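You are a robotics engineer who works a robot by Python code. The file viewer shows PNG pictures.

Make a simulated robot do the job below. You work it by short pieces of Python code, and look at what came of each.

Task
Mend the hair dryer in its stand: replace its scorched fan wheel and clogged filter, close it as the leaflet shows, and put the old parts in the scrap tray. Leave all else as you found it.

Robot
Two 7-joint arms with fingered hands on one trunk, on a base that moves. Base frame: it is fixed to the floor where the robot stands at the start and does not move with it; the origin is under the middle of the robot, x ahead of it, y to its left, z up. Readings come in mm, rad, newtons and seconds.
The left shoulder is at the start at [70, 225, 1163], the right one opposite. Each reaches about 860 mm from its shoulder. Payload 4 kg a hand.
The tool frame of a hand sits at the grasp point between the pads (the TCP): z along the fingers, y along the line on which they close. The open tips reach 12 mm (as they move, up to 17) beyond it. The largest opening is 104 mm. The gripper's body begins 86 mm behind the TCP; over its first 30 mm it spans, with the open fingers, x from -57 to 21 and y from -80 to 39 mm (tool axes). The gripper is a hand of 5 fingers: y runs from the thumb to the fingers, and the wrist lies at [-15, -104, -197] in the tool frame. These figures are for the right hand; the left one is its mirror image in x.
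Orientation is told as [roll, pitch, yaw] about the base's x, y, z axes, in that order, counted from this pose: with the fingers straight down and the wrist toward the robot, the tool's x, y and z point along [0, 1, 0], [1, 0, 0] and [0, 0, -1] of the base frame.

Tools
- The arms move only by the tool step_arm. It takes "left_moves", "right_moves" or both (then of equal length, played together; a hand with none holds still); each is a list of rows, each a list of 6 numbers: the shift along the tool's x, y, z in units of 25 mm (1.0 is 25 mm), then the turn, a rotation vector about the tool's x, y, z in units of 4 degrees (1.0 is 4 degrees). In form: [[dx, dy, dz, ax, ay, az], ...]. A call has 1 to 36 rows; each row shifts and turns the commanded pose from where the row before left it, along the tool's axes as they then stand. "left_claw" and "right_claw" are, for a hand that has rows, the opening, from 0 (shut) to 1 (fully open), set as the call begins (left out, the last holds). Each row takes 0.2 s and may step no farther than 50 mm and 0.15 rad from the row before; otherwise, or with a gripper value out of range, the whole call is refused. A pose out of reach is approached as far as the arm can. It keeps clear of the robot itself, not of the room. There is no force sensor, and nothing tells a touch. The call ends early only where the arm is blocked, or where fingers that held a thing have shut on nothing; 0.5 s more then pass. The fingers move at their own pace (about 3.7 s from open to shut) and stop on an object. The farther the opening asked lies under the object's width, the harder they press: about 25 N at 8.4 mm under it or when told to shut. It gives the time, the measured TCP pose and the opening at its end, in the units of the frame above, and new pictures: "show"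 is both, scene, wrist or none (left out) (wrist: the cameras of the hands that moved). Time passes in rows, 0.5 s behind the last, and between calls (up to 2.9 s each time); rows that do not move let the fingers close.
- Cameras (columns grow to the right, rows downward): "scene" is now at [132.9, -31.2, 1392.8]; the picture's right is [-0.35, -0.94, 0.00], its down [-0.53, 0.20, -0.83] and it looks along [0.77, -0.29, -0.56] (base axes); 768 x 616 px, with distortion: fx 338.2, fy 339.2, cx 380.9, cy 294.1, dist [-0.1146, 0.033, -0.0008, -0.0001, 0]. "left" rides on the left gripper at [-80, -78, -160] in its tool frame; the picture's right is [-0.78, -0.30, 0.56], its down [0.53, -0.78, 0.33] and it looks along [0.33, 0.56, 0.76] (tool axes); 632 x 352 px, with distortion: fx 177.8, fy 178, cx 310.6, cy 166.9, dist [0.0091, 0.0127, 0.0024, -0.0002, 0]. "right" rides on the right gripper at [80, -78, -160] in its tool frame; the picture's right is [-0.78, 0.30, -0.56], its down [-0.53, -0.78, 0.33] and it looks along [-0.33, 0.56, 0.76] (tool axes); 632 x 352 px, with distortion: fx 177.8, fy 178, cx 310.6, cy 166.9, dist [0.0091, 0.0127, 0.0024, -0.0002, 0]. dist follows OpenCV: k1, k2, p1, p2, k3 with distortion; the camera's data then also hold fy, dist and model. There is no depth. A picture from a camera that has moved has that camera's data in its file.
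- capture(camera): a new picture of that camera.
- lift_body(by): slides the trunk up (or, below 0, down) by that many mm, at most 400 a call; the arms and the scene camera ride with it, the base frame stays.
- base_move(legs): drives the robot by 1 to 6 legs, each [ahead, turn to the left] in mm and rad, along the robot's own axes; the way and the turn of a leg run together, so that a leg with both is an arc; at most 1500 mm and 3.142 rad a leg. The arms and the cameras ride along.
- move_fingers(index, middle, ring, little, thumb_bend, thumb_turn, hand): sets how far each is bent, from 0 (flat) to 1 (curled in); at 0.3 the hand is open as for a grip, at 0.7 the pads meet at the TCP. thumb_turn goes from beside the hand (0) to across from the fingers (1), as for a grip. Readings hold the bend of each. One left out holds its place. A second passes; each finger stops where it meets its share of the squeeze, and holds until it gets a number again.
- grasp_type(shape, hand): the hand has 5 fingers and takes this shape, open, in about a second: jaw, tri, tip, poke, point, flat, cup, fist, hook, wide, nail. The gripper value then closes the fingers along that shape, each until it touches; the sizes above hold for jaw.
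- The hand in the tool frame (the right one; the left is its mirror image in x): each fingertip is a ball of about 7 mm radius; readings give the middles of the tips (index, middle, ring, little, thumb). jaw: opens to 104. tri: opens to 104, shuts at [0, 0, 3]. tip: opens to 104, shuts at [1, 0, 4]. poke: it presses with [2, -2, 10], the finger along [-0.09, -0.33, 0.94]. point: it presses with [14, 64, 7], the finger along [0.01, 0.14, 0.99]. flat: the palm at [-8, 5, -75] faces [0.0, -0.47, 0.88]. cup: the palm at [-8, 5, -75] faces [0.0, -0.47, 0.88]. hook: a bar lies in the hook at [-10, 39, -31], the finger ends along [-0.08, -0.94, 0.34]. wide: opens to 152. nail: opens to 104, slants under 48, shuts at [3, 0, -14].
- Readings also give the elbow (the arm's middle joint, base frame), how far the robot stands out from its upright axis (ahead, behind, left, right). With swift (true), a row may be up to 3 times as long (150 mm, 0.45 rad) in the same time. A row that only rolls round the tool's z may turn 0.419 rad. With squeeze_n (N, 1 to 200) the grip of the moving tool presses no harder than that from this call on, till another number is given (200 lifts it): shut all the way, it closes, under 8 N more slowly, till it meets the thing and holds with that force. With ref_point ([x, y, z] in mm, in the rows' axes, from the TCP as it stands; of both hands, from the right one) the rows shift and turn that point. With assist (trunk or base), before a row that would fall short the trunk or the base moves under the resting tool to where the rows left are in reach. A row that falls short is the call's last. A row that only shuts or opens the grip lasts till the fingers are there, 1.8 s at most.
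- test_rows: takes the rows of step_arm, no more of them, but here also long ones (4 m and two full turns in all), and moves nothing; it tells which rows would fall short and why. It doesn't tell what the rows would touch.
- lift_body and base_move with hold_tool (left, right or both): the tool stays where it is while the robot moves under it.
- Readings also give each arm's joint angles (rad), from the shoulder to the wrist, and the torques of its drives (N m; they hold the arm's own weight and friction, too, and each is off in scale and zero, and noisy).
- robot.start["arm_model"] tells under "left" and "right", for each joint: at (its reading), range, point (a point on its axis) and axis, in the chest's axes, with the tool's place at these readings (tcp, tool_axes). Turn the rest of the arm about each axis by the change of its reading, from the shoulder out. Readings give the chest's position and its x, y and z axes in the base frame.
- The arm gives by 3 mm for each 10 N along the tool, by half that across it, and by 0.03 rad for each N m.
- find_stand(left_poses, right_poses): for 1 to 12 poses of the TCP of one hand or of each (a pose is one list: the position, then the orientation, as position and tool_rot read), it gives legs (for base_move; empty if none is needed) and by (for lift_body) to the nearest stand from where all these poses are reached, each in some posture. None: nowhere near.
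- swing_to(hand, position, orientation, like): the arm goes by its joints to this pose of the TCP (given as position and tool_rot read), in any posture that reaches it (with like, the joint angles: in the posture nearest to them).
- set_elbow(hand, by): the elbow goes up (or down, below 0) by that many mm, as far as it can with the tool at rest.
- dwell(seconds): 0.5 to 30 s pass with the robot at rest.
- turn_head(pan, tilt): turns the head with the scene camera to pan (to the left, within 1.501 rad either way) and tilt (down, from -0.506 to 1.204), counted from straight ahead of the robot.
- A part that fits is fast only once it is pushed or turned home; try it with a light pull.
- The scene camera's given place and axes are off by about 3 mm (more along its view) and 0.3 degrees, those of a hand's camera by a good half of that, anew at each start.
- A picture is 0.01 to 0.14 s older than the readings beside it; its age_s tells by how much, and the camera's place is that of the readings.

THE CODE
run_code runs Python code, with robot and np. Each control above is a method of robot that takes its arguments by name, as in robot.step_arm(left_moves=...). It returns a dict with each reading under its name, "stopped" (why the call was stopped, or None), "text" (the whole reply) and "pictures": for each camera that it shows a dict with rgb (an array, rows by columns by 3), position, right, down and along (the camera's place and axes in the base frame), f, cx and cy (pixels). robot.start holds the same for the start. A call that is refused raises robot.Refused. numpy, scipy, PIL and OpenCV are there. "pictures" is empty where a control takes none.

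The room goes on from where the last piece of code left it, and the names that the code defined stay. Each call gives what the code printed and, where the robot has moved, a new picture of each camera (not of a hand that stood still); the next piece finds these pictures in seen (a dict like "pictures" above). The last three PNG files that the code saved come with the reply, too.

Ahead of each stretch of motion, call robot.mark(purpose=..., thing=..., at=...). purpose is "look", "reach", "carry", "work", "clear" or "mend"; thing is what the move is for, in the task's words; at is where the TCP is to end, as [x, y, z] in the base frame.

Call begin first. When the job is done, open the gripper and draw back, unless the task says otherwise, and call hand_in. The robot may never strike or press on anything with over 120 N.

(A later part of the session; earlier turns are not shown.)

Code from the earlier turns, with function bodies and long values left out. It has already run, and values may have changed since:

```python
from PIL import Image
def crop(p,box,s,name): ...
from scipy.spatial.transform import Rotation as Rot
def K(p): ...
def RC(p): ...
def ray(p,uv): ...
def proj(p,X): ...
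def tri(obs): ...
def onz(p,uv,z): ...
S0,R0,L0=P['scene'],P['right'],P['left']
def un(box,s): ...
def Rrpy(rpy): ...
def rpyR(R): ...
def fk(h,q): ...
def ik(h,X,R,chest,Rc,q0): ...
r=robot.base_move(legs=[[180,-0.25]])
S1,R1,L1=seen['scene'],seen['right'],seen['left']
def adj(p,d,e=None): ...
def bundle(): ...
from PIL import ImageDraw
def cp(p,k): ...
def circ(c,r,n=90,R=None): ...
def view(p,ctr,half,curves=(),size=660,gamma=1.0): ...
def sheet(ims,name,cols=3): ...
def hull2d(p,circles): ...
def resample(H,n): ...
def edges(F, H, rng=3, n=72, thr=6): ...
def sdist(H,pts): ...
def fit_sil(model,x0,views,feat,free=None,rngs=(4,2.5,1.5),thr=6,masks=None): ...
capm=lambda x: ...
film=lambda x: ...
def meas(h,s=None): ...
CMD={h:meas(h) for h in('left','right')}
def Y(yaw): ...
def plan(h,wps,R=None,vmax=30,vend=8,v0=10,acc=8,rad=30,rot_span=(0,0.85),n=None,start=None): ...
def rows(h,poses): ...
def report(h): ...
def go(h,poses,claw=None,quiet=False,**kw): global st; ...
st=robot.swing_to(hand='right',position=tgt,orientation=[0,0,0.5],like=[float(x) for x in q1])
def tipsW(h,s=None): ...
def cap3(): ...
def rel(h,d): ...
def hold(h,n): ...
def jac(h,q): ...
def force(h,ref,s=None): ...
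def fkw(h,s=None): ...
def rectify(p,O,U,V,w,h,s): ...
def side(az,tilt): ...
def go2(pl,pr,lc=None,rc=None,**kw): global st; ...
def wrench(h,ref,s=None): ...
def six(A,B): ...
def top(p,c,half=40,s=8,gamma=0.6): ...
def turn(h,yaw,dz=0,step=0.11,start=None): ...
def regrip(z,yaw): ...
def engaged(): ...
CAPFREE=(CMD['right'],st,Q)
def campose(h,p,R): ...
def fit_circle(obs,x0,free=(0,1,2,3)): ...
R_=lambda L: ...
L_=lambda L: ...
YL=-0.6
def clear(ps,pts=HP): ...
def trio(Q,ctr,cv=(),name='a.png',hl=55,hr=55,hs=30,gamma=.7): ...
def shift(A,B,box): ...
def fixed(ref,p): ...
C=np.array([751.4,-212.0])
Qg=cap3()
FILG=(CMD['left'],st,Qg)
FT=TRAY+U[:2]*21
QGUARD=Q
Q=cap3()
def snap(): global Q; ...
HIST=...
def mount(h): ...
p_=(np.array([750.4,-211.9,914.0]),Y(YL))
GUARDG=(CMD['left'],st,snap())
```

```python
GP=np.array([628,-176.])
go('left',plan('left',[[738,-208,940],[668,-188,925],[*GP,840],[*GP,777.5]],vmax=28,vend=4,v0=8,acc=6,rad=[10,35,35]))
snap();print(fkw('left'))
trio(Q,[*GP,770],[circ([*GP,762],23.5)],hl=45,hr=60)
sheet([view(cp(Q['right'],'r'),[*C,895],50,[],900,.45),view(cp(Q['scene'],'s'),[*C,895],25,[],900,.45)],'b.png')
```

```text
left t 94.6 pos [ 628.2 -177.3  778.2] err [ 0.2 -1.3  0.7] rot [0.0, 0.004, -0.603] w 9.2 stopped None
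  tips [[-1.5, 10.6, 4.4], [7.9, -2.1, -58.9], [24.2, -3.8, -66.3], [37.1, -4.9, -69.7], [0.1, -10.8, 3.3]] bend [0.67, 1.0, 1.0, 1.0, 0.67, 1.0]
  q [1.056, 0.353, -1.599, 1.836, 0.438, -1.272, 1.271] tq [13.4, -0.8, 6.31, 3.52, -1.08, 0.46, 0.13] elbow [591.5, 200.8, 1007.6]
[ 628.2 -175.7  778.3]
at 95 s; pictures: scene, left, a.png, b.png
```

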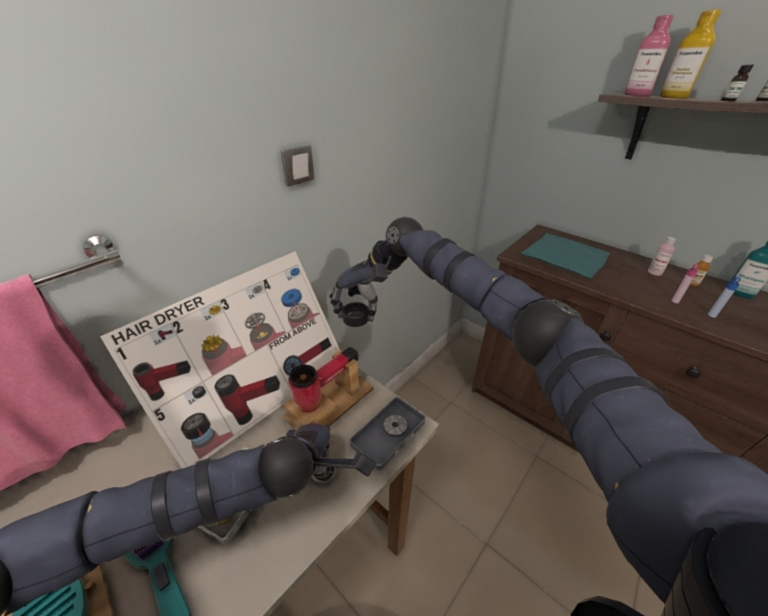

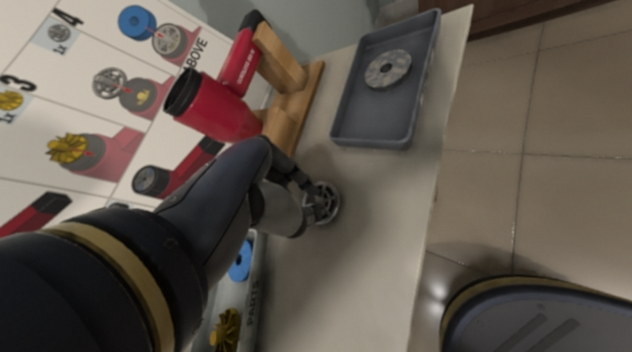

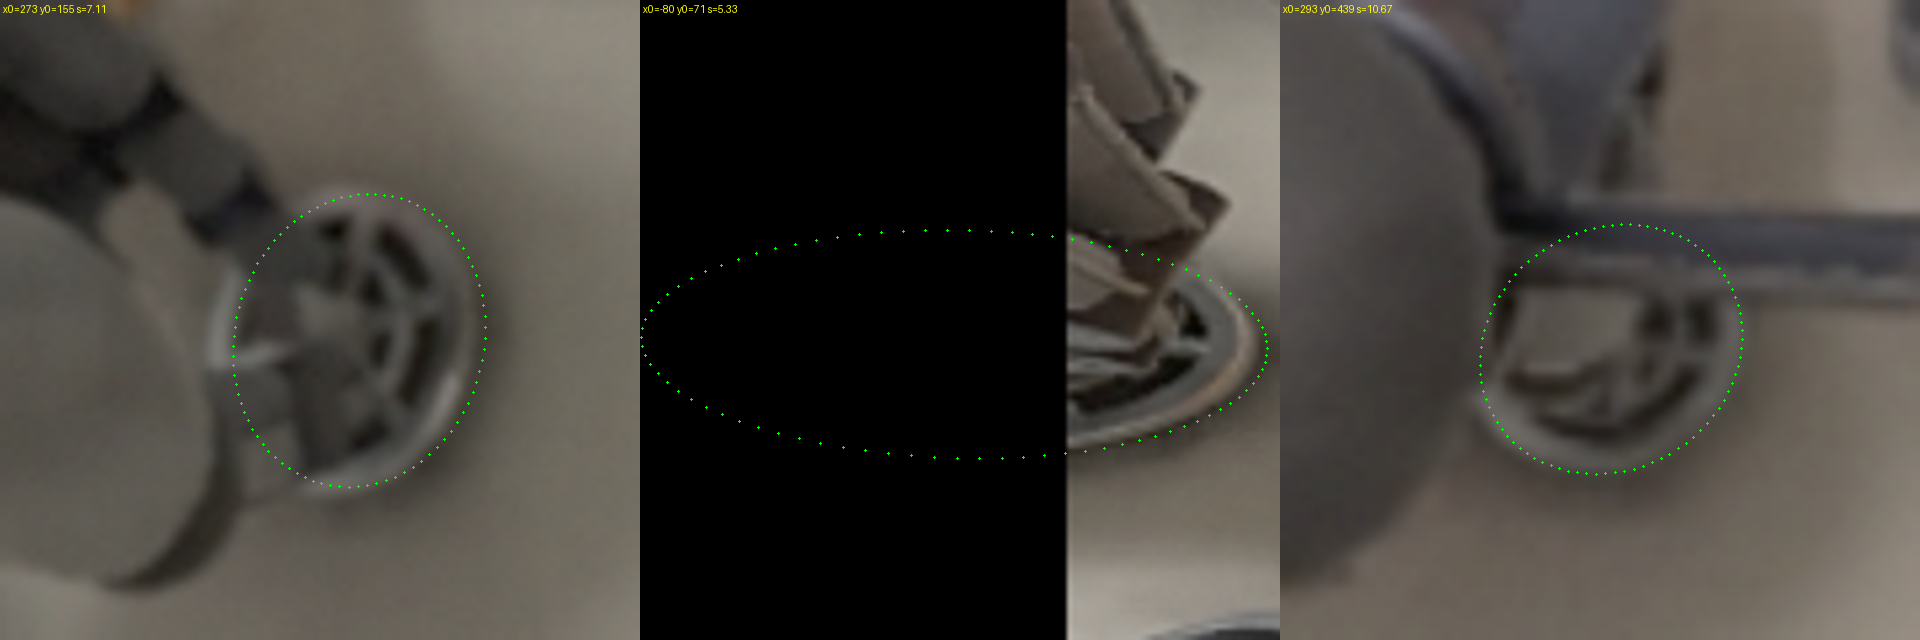

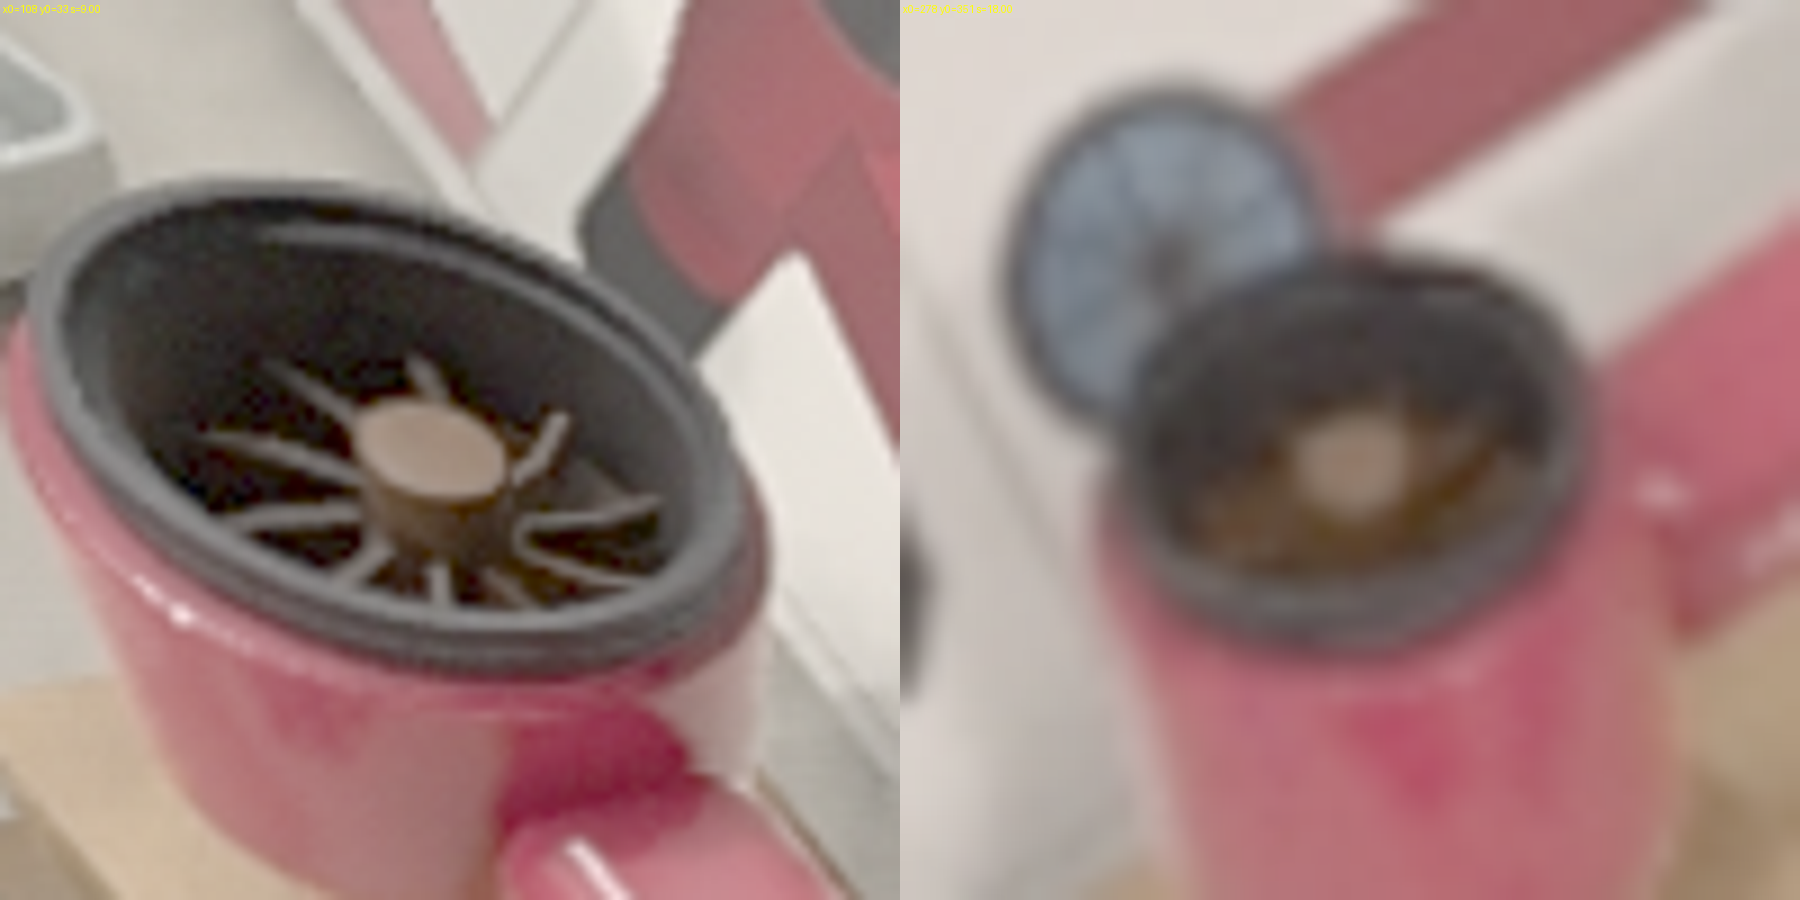

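```python
QOLD=Q;r10=cp(Q['right'],'r');s10=cp(Q['scene'],'s');l10=cp(Q['left'],'l')
vr=un((108,33),9.0);RR=lambda L:[vr(*x) for x in L]
nb=fit_circle([(r10,RR([(35,355),(80,455),(170,560),(290,632),(400,670),(510,683),(620,668),(710,620),(745,550)]))],[*C,894,26.5],free=(0,1,3))
ni=fit_circle([(r10,RR([(57,320),(85,248),(160,207),(260,195),(380,207),(500,250),(600,312),(670,375),(716,450),(722,510),(690,575),(620,617),(520,632),(420,622),(300,585),(200,528),(110,440)]))],[*C,902,24],free=(0,1,3))
no=fit_circle([(r10,RR([(25,310),(55,235),(140,190),(260,177),(400,195),(520,240)]))],[*ni[:3],26],free=(3,))
def zon(p,uv,c):
    o,d=ray(p,uv);t=((np.array(c)-o[:2])@d[:2])/(d[:2]@d[:2]);X=o+t*d;return X.round(1)
print('hub top',zon(r10,vr(431,449),ni[:2]),'tri',tri([(r10,vr(431,449)),(s10,un((278,351),18)(1352-900,465))]))
zh=zon(r10,vr(431,449),ni[:2])[2]
fit_circle([(r10,RR([(354,432),(380,403),(430,401),(485,428),(508,465),(480,494),(430,494),(378,470)]))],[*ni[:2],zh,6],free=(0,1,3))
ld=fit_circle([(r10,RR([(262,238),(360,248),(460,277),(560,330),(640,395),(690,470),(695,530)]))],[*ni[:2],898,22],free=(2,3))
bl=fit_circle([(r10,RR([(200,434),(260,360),(414,357),(562,413),(660,500),(640,587),(230,522)]))],[*ni[:2],880,20.5],free=(2,3))
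cv=[circ(x[:3],x[3]) for x in(nb,ni,no,ld,bl)]
sheet([view(r10,[*C,895],50,cv,900,.45),view(l10,[*C,895],40,cv[:3],900,.6)],'b.png')
```

```text
circle [ 749.94 -211.33  894.     27.27] rms 0.68
circle [ 749.23 -212.87  902.     24.86] rms 0.64
circle [ 749.23 -212.87  902.     27.03] rms 0.63
hub top [ 749.2 -212.9  896.9] tri (array([ 749.8, -211.6,  895.9]), [0.6, 0.6])
circle [ 749.35 -212.78  896.9     5.89] rms 0.05
circle [ 749.23 -212.87  898.81   22.22] rms 0.7
circle [ 749.23 -212.87  889.77   18.03] rms 0.83
at 95 s; pictures: b.png
```

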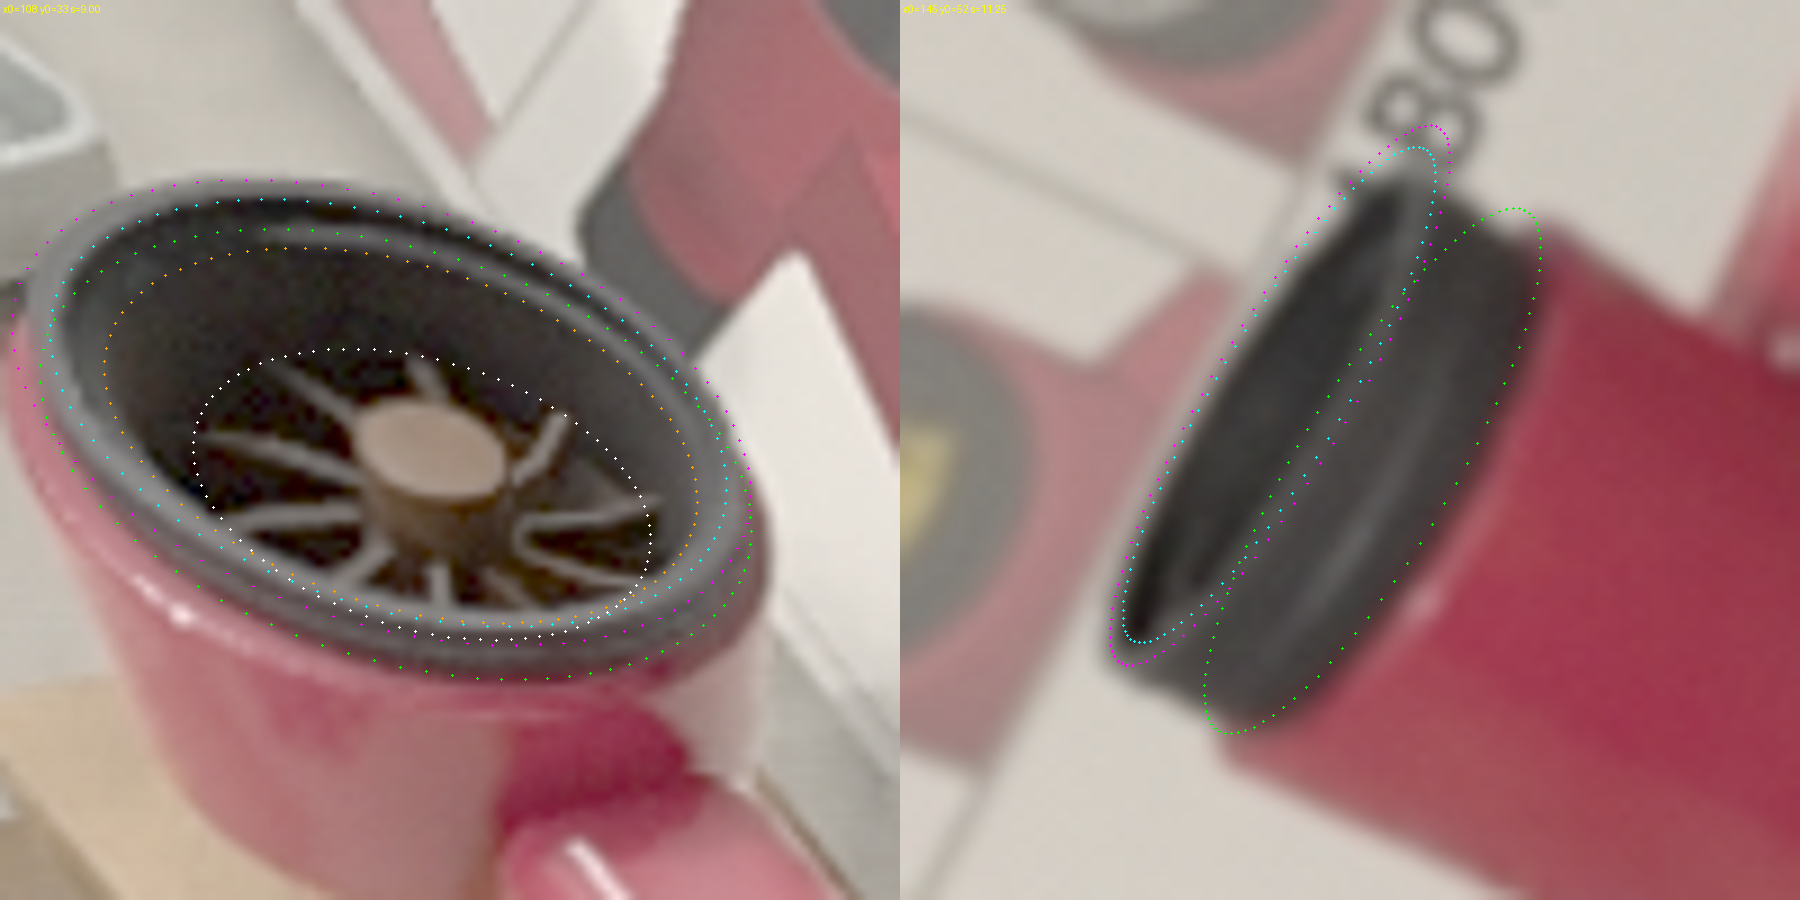

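```python
vl=un((145,52),11.25);LL=lambda L:[vl(x-900,y) for x,y in L]
NI_R=RR([(57,320),(85,248),(160,207),(260,195),(380,207),(500,250),(600,312),(670,375),(716,450),(722,510),(690,575),(620,617),(520,632),(420,622),(300,585),(200,528),(110,440)])
im=view(r10,[*C,895],50,[],1400,.45);im.save('a.png')
def Rt(a_,b_): return Rot.from_rotvec([a_,b_,0]).as_matrix()
def barrel(x):
    R=Rt(x[2],x[3]);c_=np.array([x[0],x[1],892.])
    return [circ(c_,x[4],R=R),circ(c_-R[:,2]*42,x[4],R=R)]
cv=barrel([750.2,-211.5,0,0,29.3])+[circ([750.2,-211.5,902],26.2),circ([750.2,-211.5,902],24)]
sheet([view(l10,[*C,875],60,cv,900,.6),view(r10,[*C,885],60,cv,900,.5)],'b.png')
```

```text
at 95 s; pictures: a.png, b.png
```

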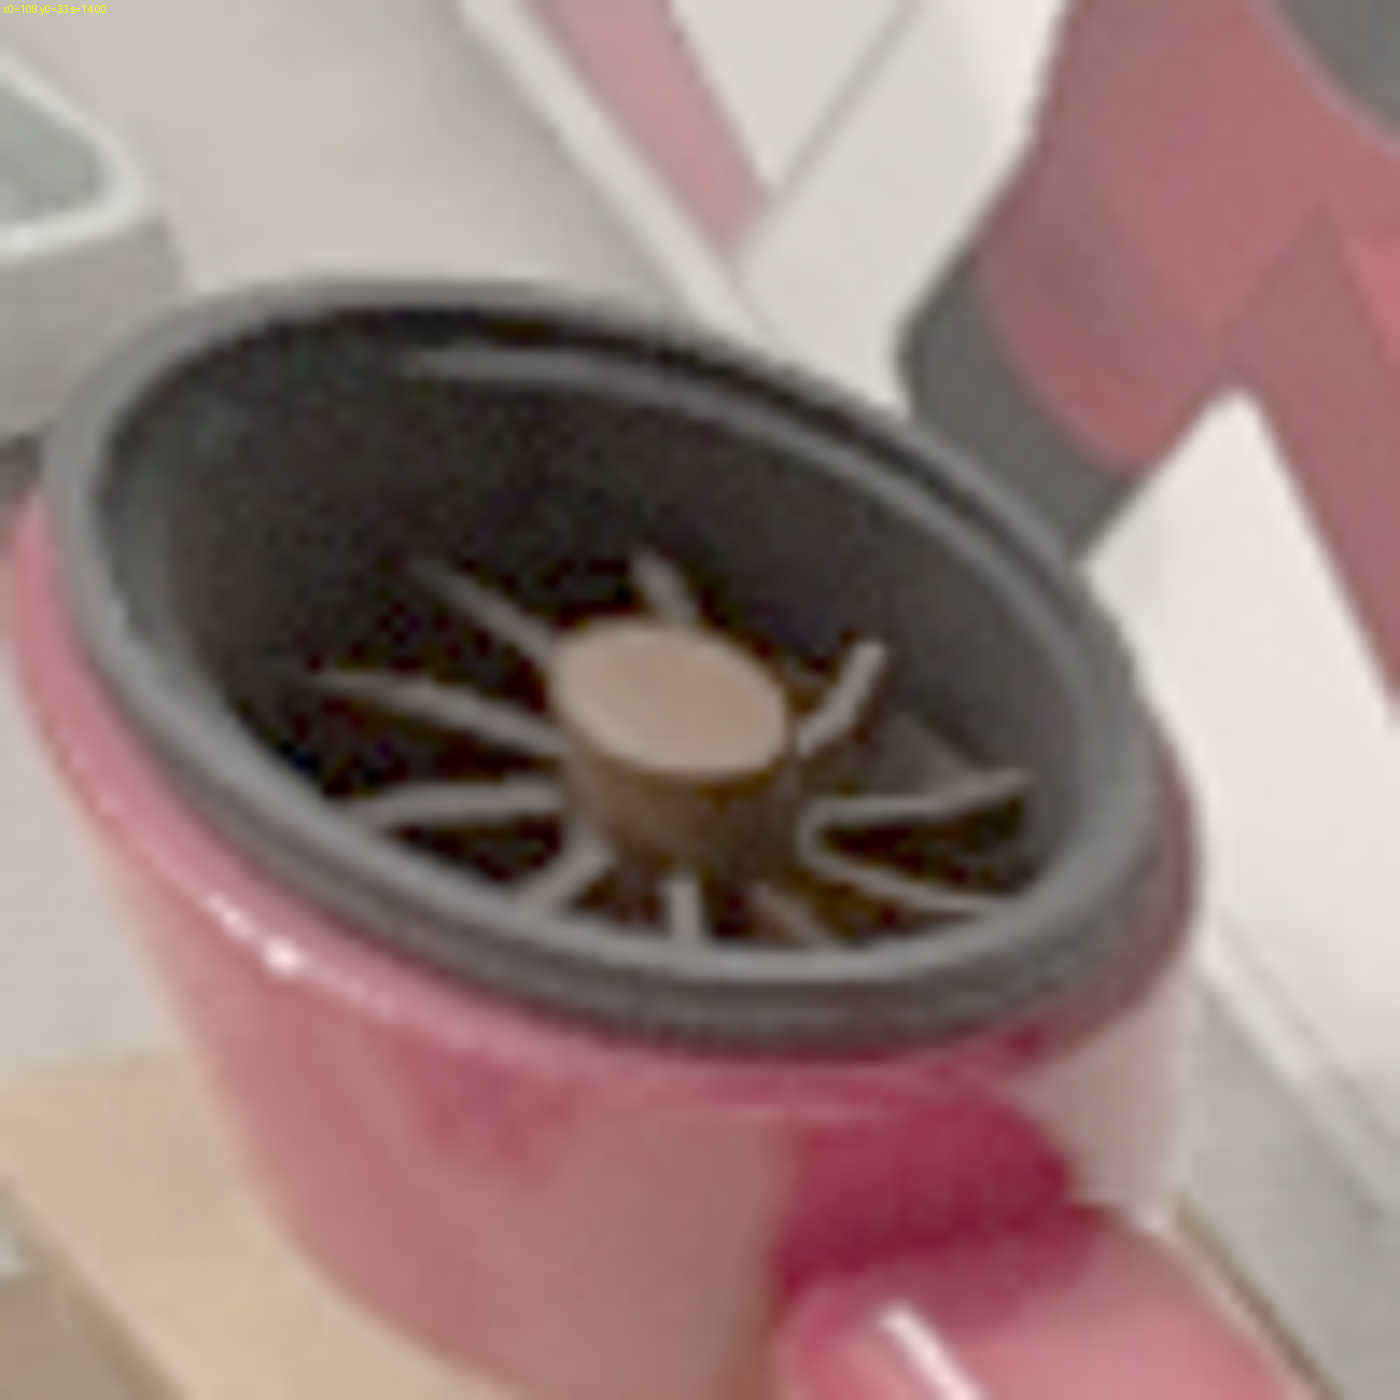

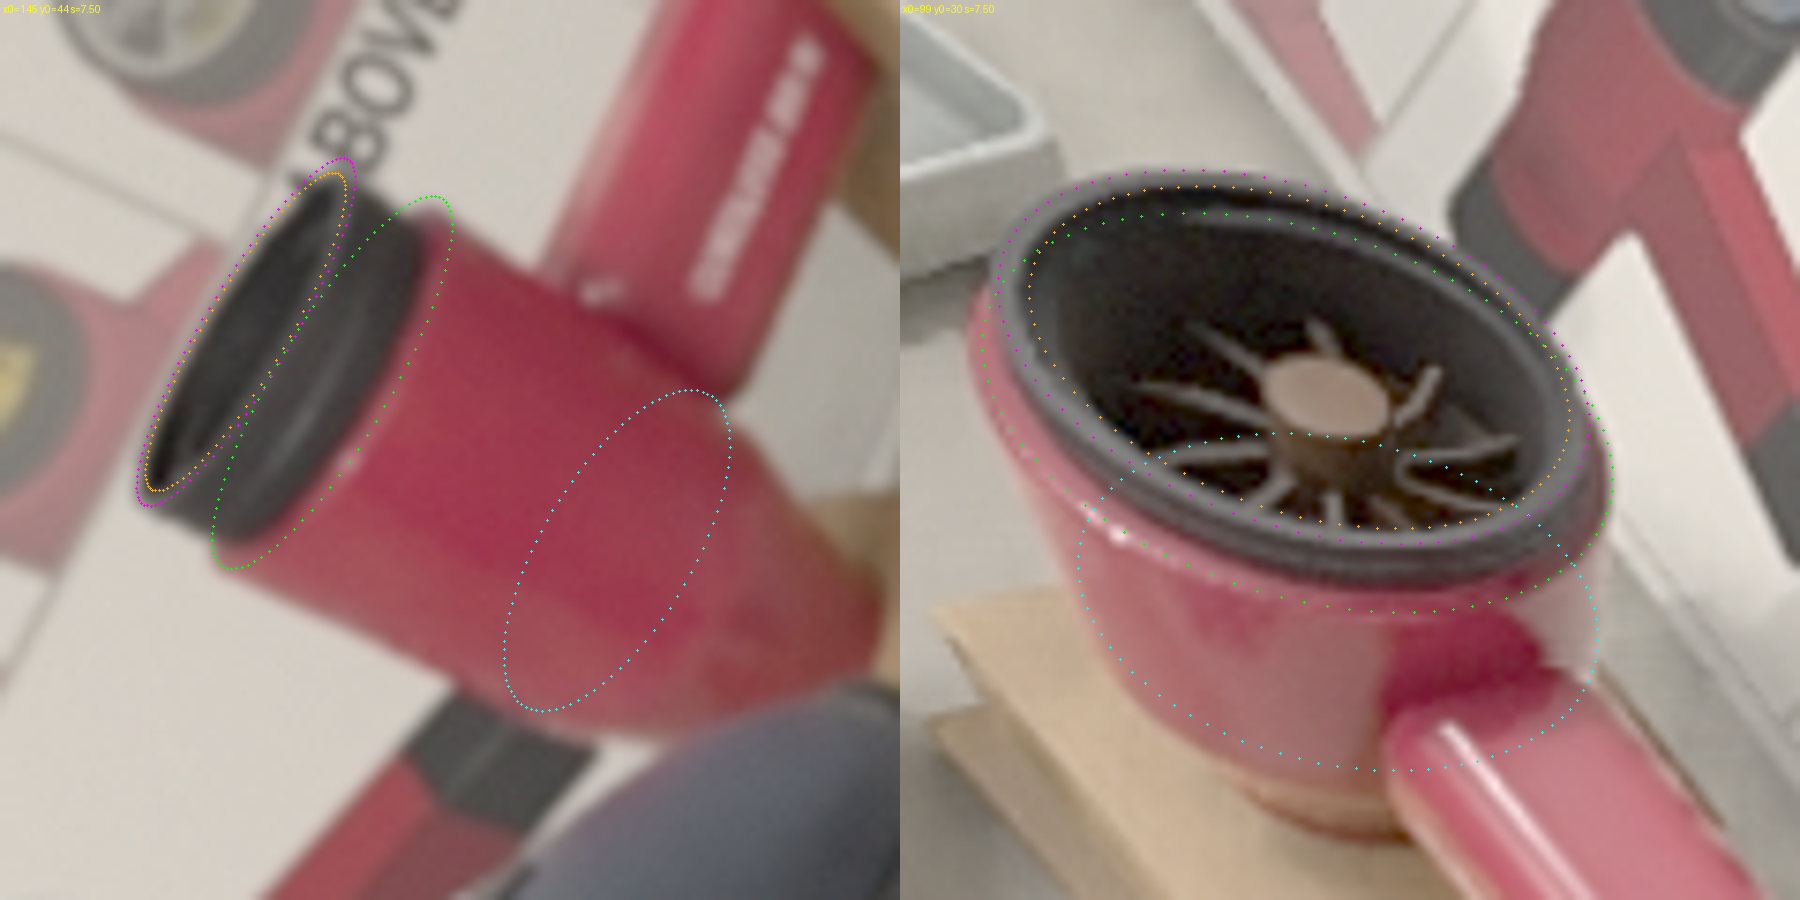

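```python
def toolplane(p,h,s,x,half=45,sc=9,gamma=.55,zc=-20):
    P_,R=meas(h,s);O=P_+R@[x,-half,zc-half]
    im=rectify(p,O,R[:,1],R[:,2],2*half,2*half,sc);im=Image.fromarray((255*(np.array(im)/255.)**gamma).astype(np.uint8));d=ImageDraw.Draw(im)
    for y in range(-60,61,10):
        for z in range(-80,31,10):
            u,v=(y+half)*sc,(z-zc+half)*sc;d.ellipse((u-1.5,v-1.5,u+1.5,v+1.5),fill='red' if y==0 or z==0 else 'yellow')
    for t in np.array(s[h+'_fingertips'])[[0,4]]:
        u,v=(t[1]+half)*sc,(t[2]-zc+half)*sc;d.ellipse((u-7*sc,v-7*sc,u+7*sc,v+7*sc),outline='lime')
    return im
print([(i,s['time_s'],s['left_width']) for i,(q,s,_) in enumerate(HIST)])
A=HIST[5];B=HIST[7]
sheet([toolplane(cp(A[0]['right'],'r'),'left',A[1],0),toolplane(cp(B[0]['right'],'r'),'left',B[1],0),toolplane(cp(A[0]['left'],'l'),'left',A[1],0),toolplane(cp(Q['left'],'l'),'left',st,0)],'a.png',2)
```

```text
[(0, 77.0, 41.7), (1, 88.1, 25.4), (2, 0.0, 103.5), (3, 2.1, 103.6), (4, 64.8, 45.7), (5, 89.1, 16.6), (6, 90.8, 9.6), (7, 91.8, 9.6), (8, 94.6, 9.2)]
at 95 s; pictures: a.png
```

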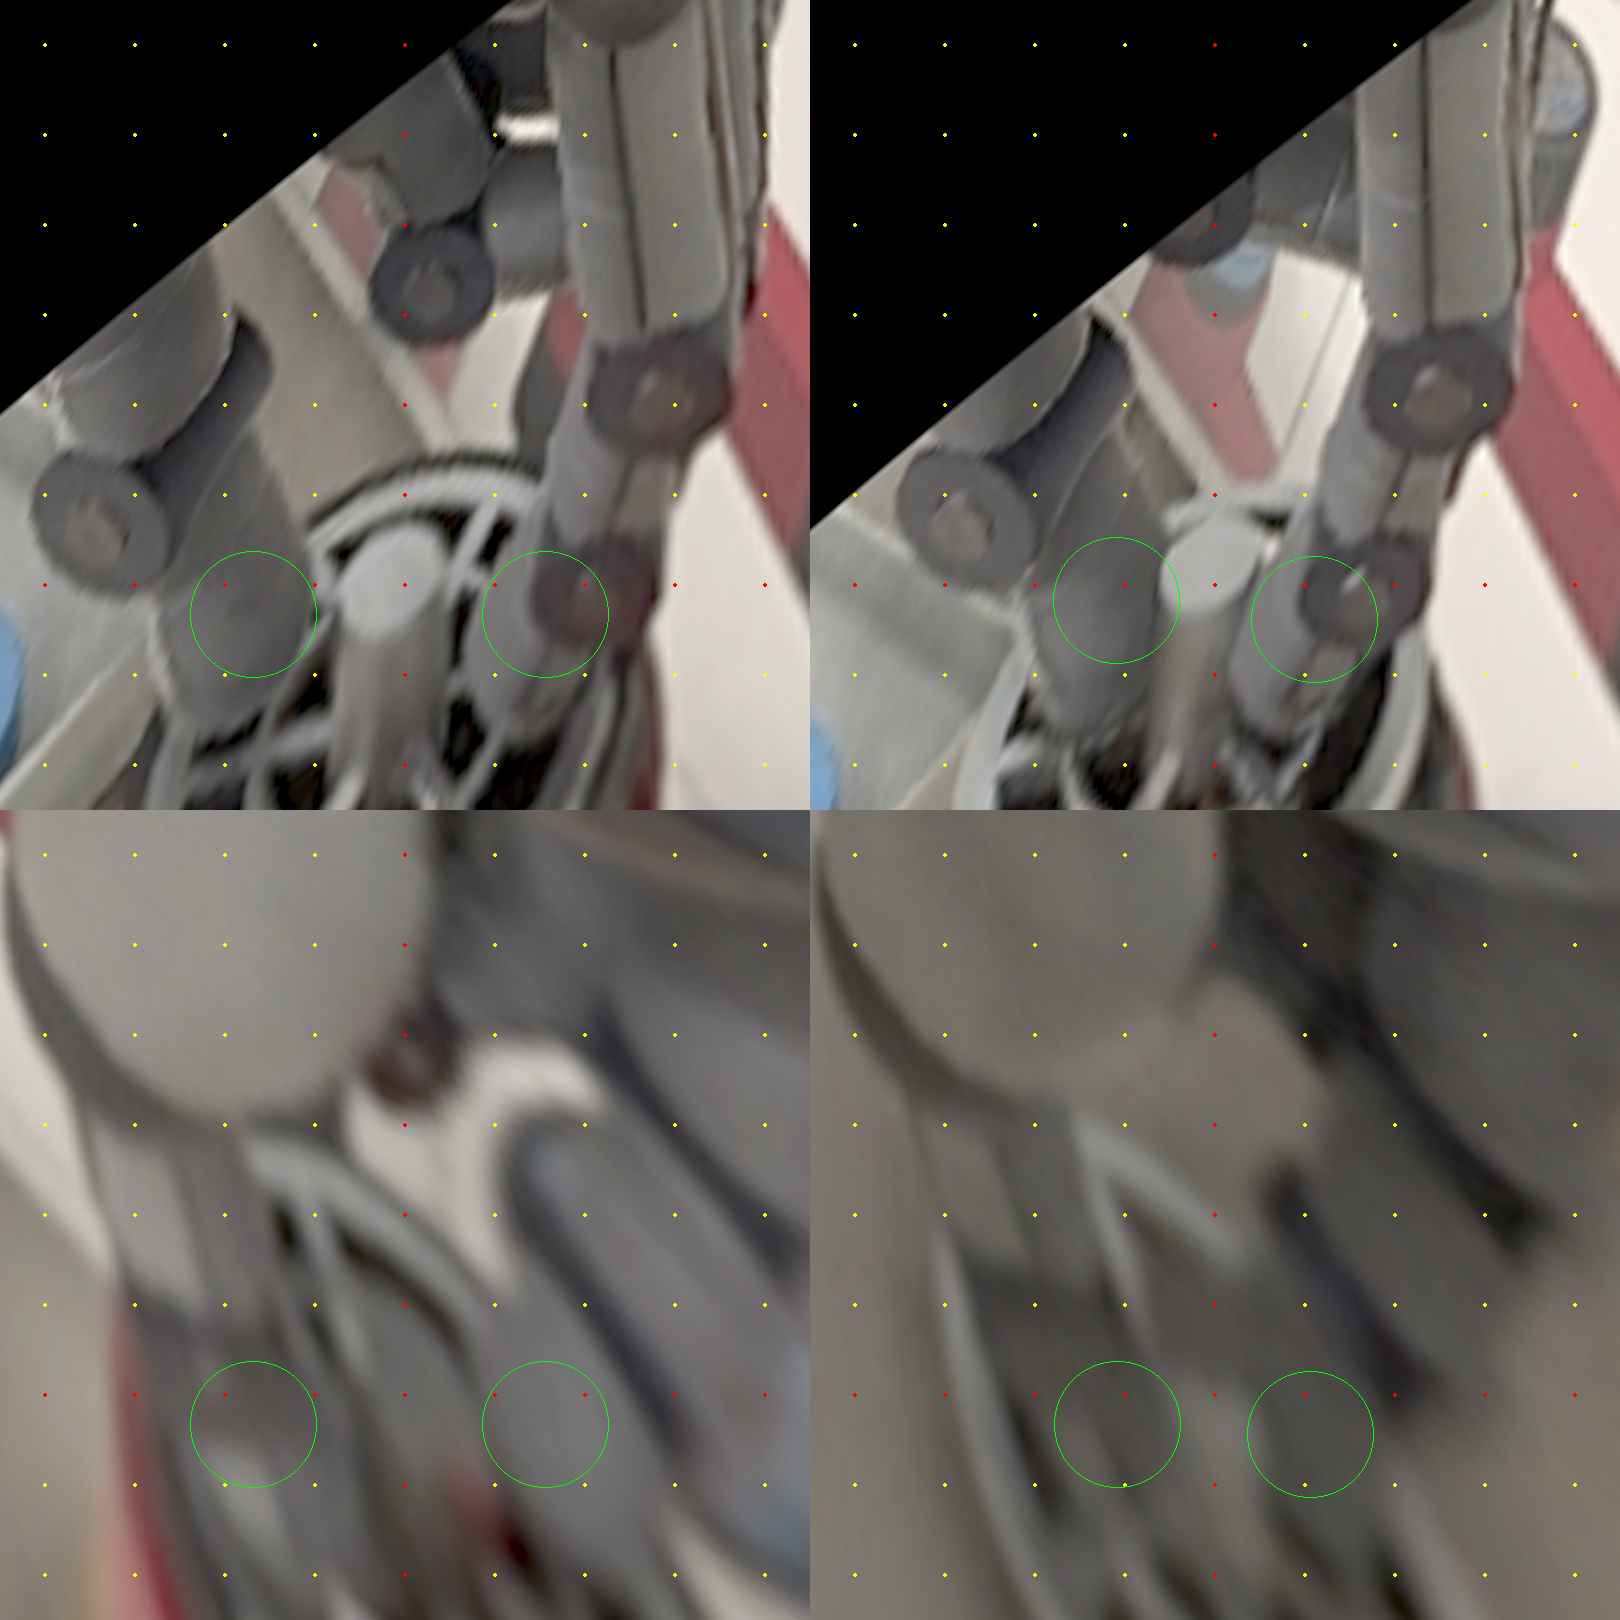

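```python
GUARDSET=(CMD['left'],st,Q)
CL=np.array([750.4,-211.9])
robot.mark(purpose='reach',thing='scorched fan wheel',at=[750.4,-211.9,899])
go('left',hold('left',2)+plan('left',[[*GP,850],[690,-195,945],[*CL,945],[*CL,909]],vmax=28,vend=4,v0=6,acc=6,rad=[35,30,14]),claw=0.145)
snap();print(fkw('left'))
def pair(Q,ctr,cv=(),name='a.png',hl=35,hr=50,gamma=.5):
    sheet([view(cp(Q['left'],'l'),(322,203),hl,cv,900,gamma),view(cp(Q['right'],'r'),(157,76),hr,cv,900,gamma)],name)
pair(Q,None)
```

```text
left t 98.6 pos [ 751.4 -212.5  908.8] err [ 1.  -0.6 -0.2] rot [-0.002, 0.003, -0.605] w 16.6 stopped None
  tips [[-0.7, 14.3, 4.7], [8.7, -3.9, -47.5], [24.7, -7.3, -56.3], [36.6, -8.0, -61.7], [0.9, -16.5, 2.8]] bend [0.64, 0.93, 0.95, 0.96, 0.63, 1.0]
  q [1.307, 0.264, -1.384, 1.513, 0.81, -1.255, 0.918] tq [16.92, -0.01, 6.91, 2.31, -0.88, 0.71, 0.13] elbow [623.2, 166.0, 1081.8]
[ 751.1 -211.3  909.8]
at 99 s; pictures: scene, left, a.png
```

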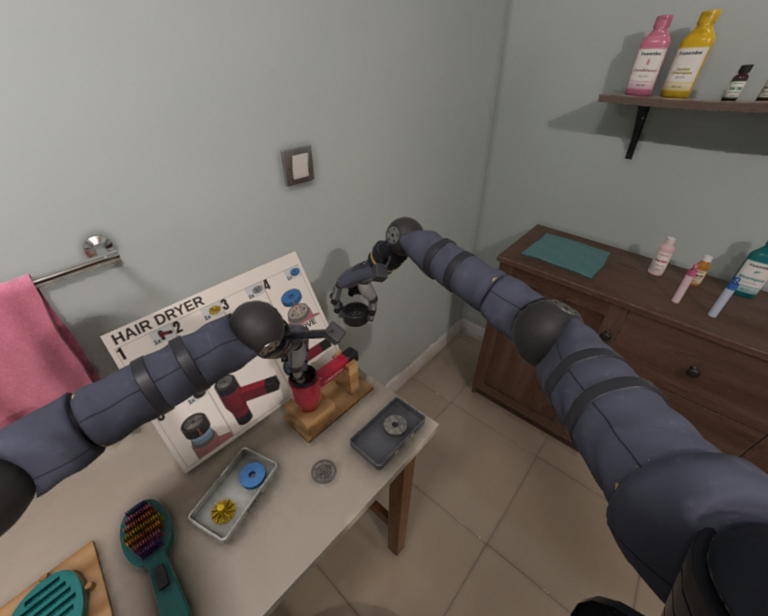

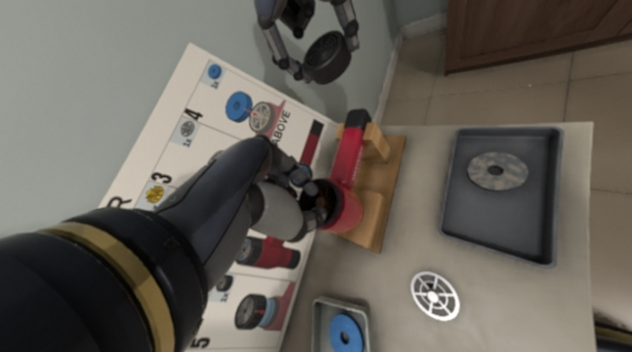

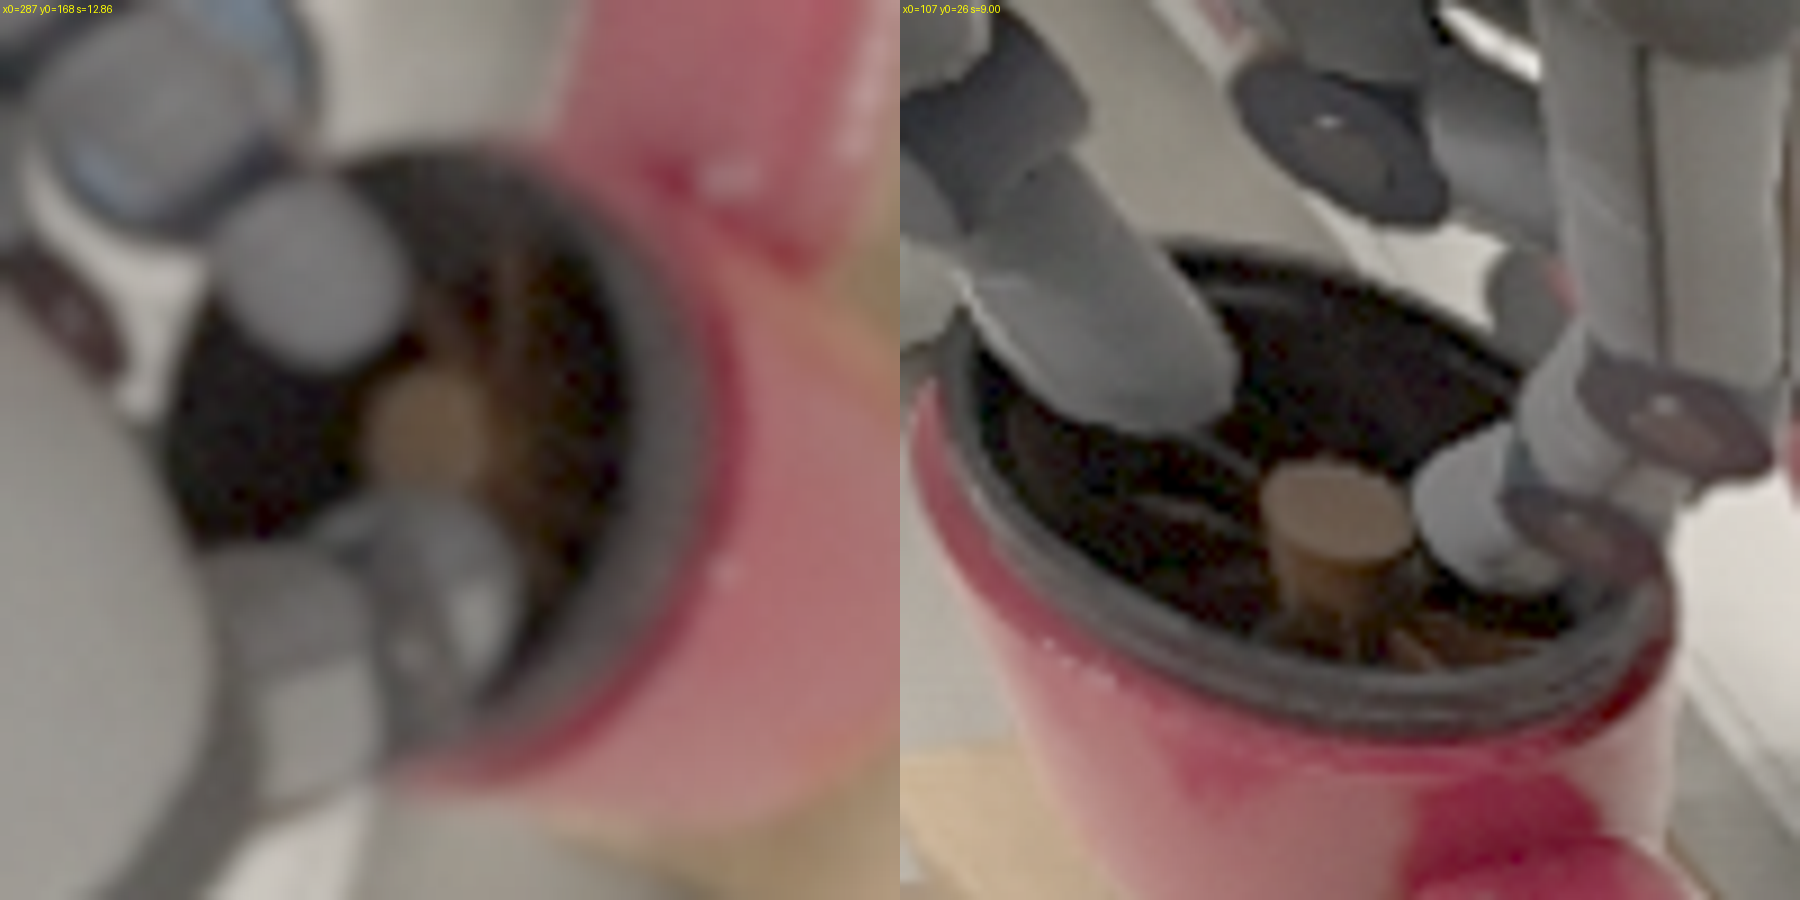

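```python
PL=un((287,168),900/70);PR=lambda x,y:un((107,26),9.)(x-900,y)
def tt(l,r_,q=None,s=None):
    q=Q if q is None else q
    X,e=tri([(cp(q['left'],'l'),PL(*l)),(cp(q['right'],'r'),PR(*r_))]);p,R=meas('left',s);return X,e,(R.T@(X-p)).round(1)
print('index',tt((320,282),(1505,515)));print('thumb',tt((420,583),(1140,352)));print('hub',tt((430,433),(1335,511)))
```

```text
index (array([ 762. , -218.8,  905.3]), [1.0, 1.0], array([ 0.9, 12.3,  3.5]))
thumb (array([ 739.1, -201.9,  905.1]), [0.7, 0.7], array([  1.7, -16.1,   3.7]))
hub (array([ 749.7, -211.9,  896.8]), [1.2, 1.2], array([-0.4, -1.7, 12. ]))
at 99 s; pictures: none, as the robot has not moved
```

```python
ref=st
go('left',plan('left',[[749.9,-212.5,898.8]],vmax=4,v0=4,vend=2,acc=1))
snap();print(fkw('left'),force('left',ref))
pair(Q,None)
```

```text
left t 99.9 pos [ 750.3 -212.9  901. ] err [ 0.4 -0.4  2.2] rot [0.001, 0.0, -0.604] w 12.8 stopped None
  tips [[-0.2, 13.4, 3.1], [9.2, -4.6, -46.6], [24.7, -7.3, -56.3], [36.6, -8.0, -61.7], [0.4, -13.6, 2.9]] bend [0.66, 0.93, 0.95, 0.96, 0.66, 1.0]
  q [1.292, 0.262, -1.391, 1.508, 0.792, -1.241, 0.922] tq [15.24, -0.61, 5.84, 2.01, -0.54, 0.53, 0.04] elbow [621.4, 165.2, 1075.6]
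[ 751.1 -212.1  900.9] [-0.6 -0.2 -2.9]
at 100 s; pictures: scene, left, a.png
```

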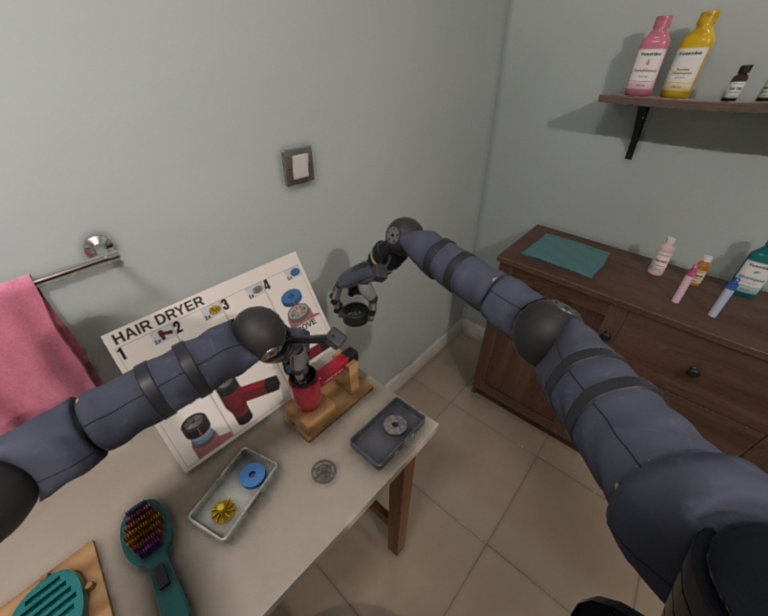

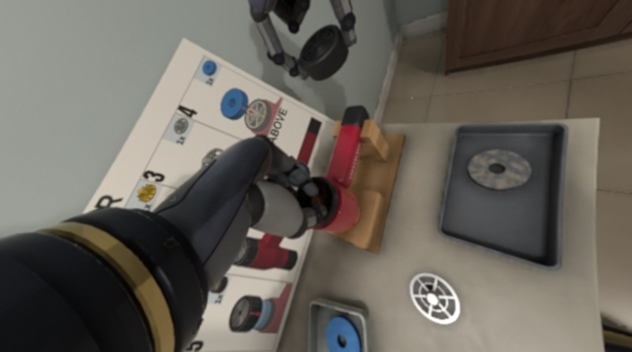

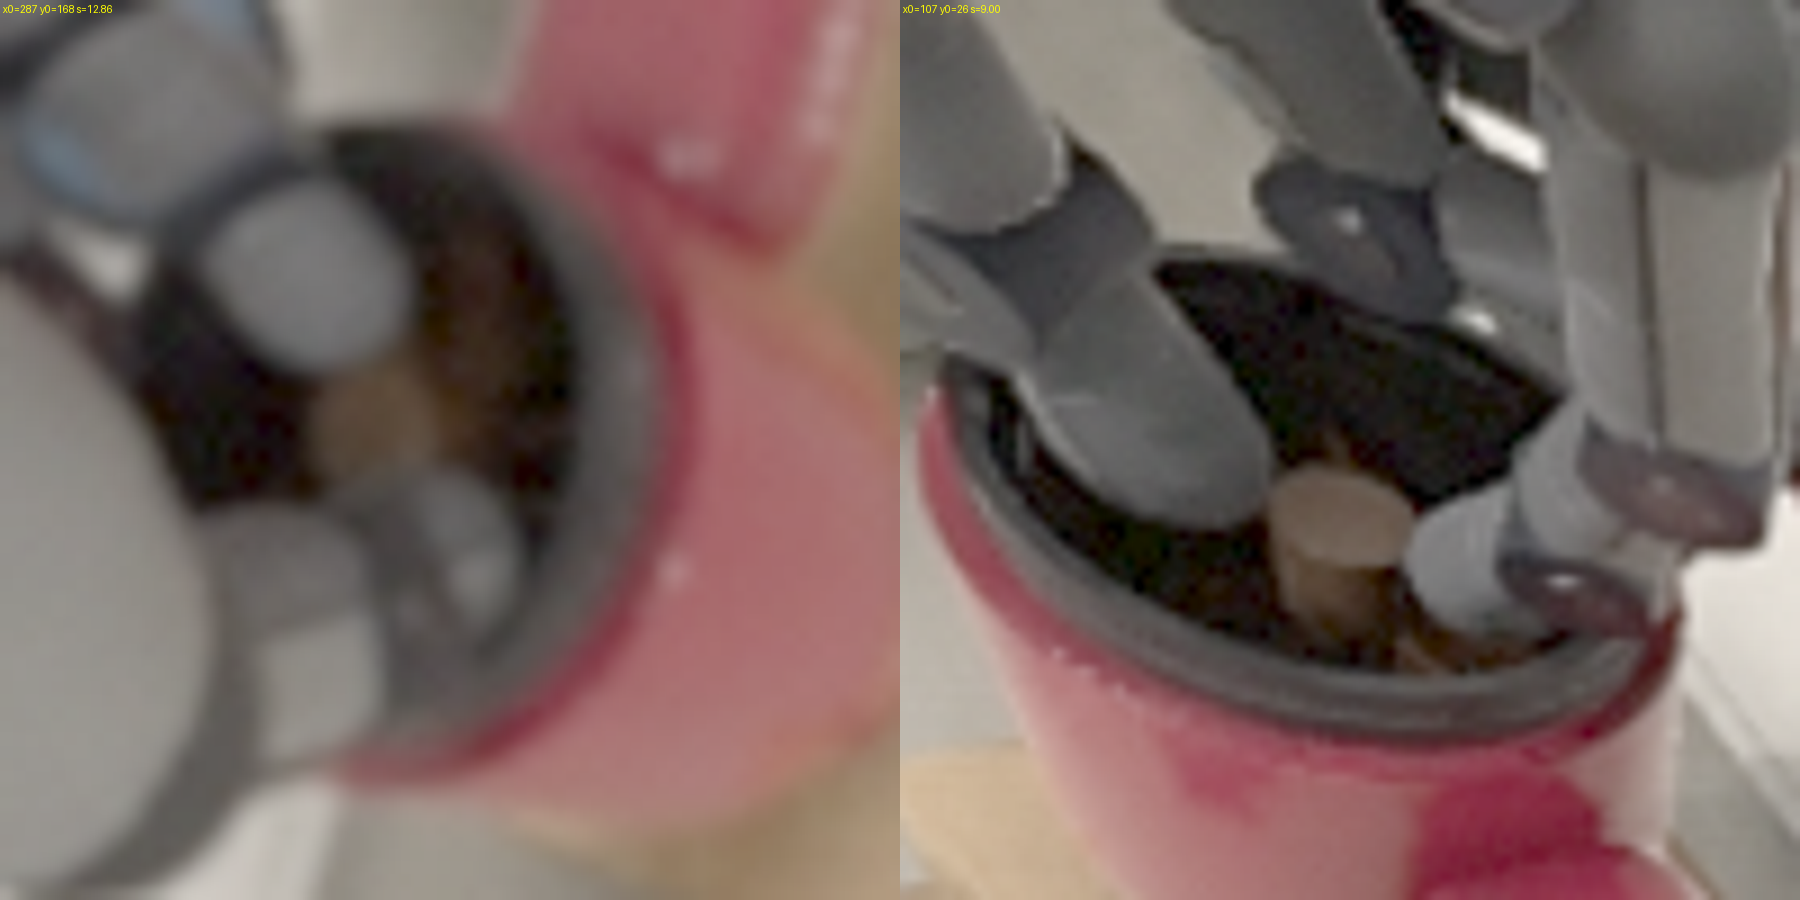

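```python
p_=(rel('left',[0,0,-2.2]),Y(YL))
go('left',[p_]*5,claw=0.0,squeeze_n=12)
snap();print(fkw('left'),force('left',ref));FANG=(CMD['left'],st,Q)
pair(Q,None)
```

```text
left t 101.4 pos [ 749.8 -212.9  896.8] err [-0.1 -0.4  0.2] rot [0.0, 0.002, -0.605] w 7.8 stopped None
  tips [[-1.2, 10.4, 5.0], [9.5, -3.0, -55.0], [25.8, -7.0, -63.5], [35.9, -7.8, -68.8], [-0.3, -10.6, 2.7]] bend [0.67, 0.98, 1.0, 1.0, 0.67, 1.0]
  q [1.286, 0.26, -1.393, 1.506, 0.787, -1.237, 0.923] tq [15.86, -0.51, 6.1, 2.25, -0.59, 0.46, 0.05] elbow [622.1, 163.6, 1073.6]
[ 750.2 -212.9  897.5] [-1.   0.6 -1.6]
at 101 s; pictures: scene, left, a.png
```

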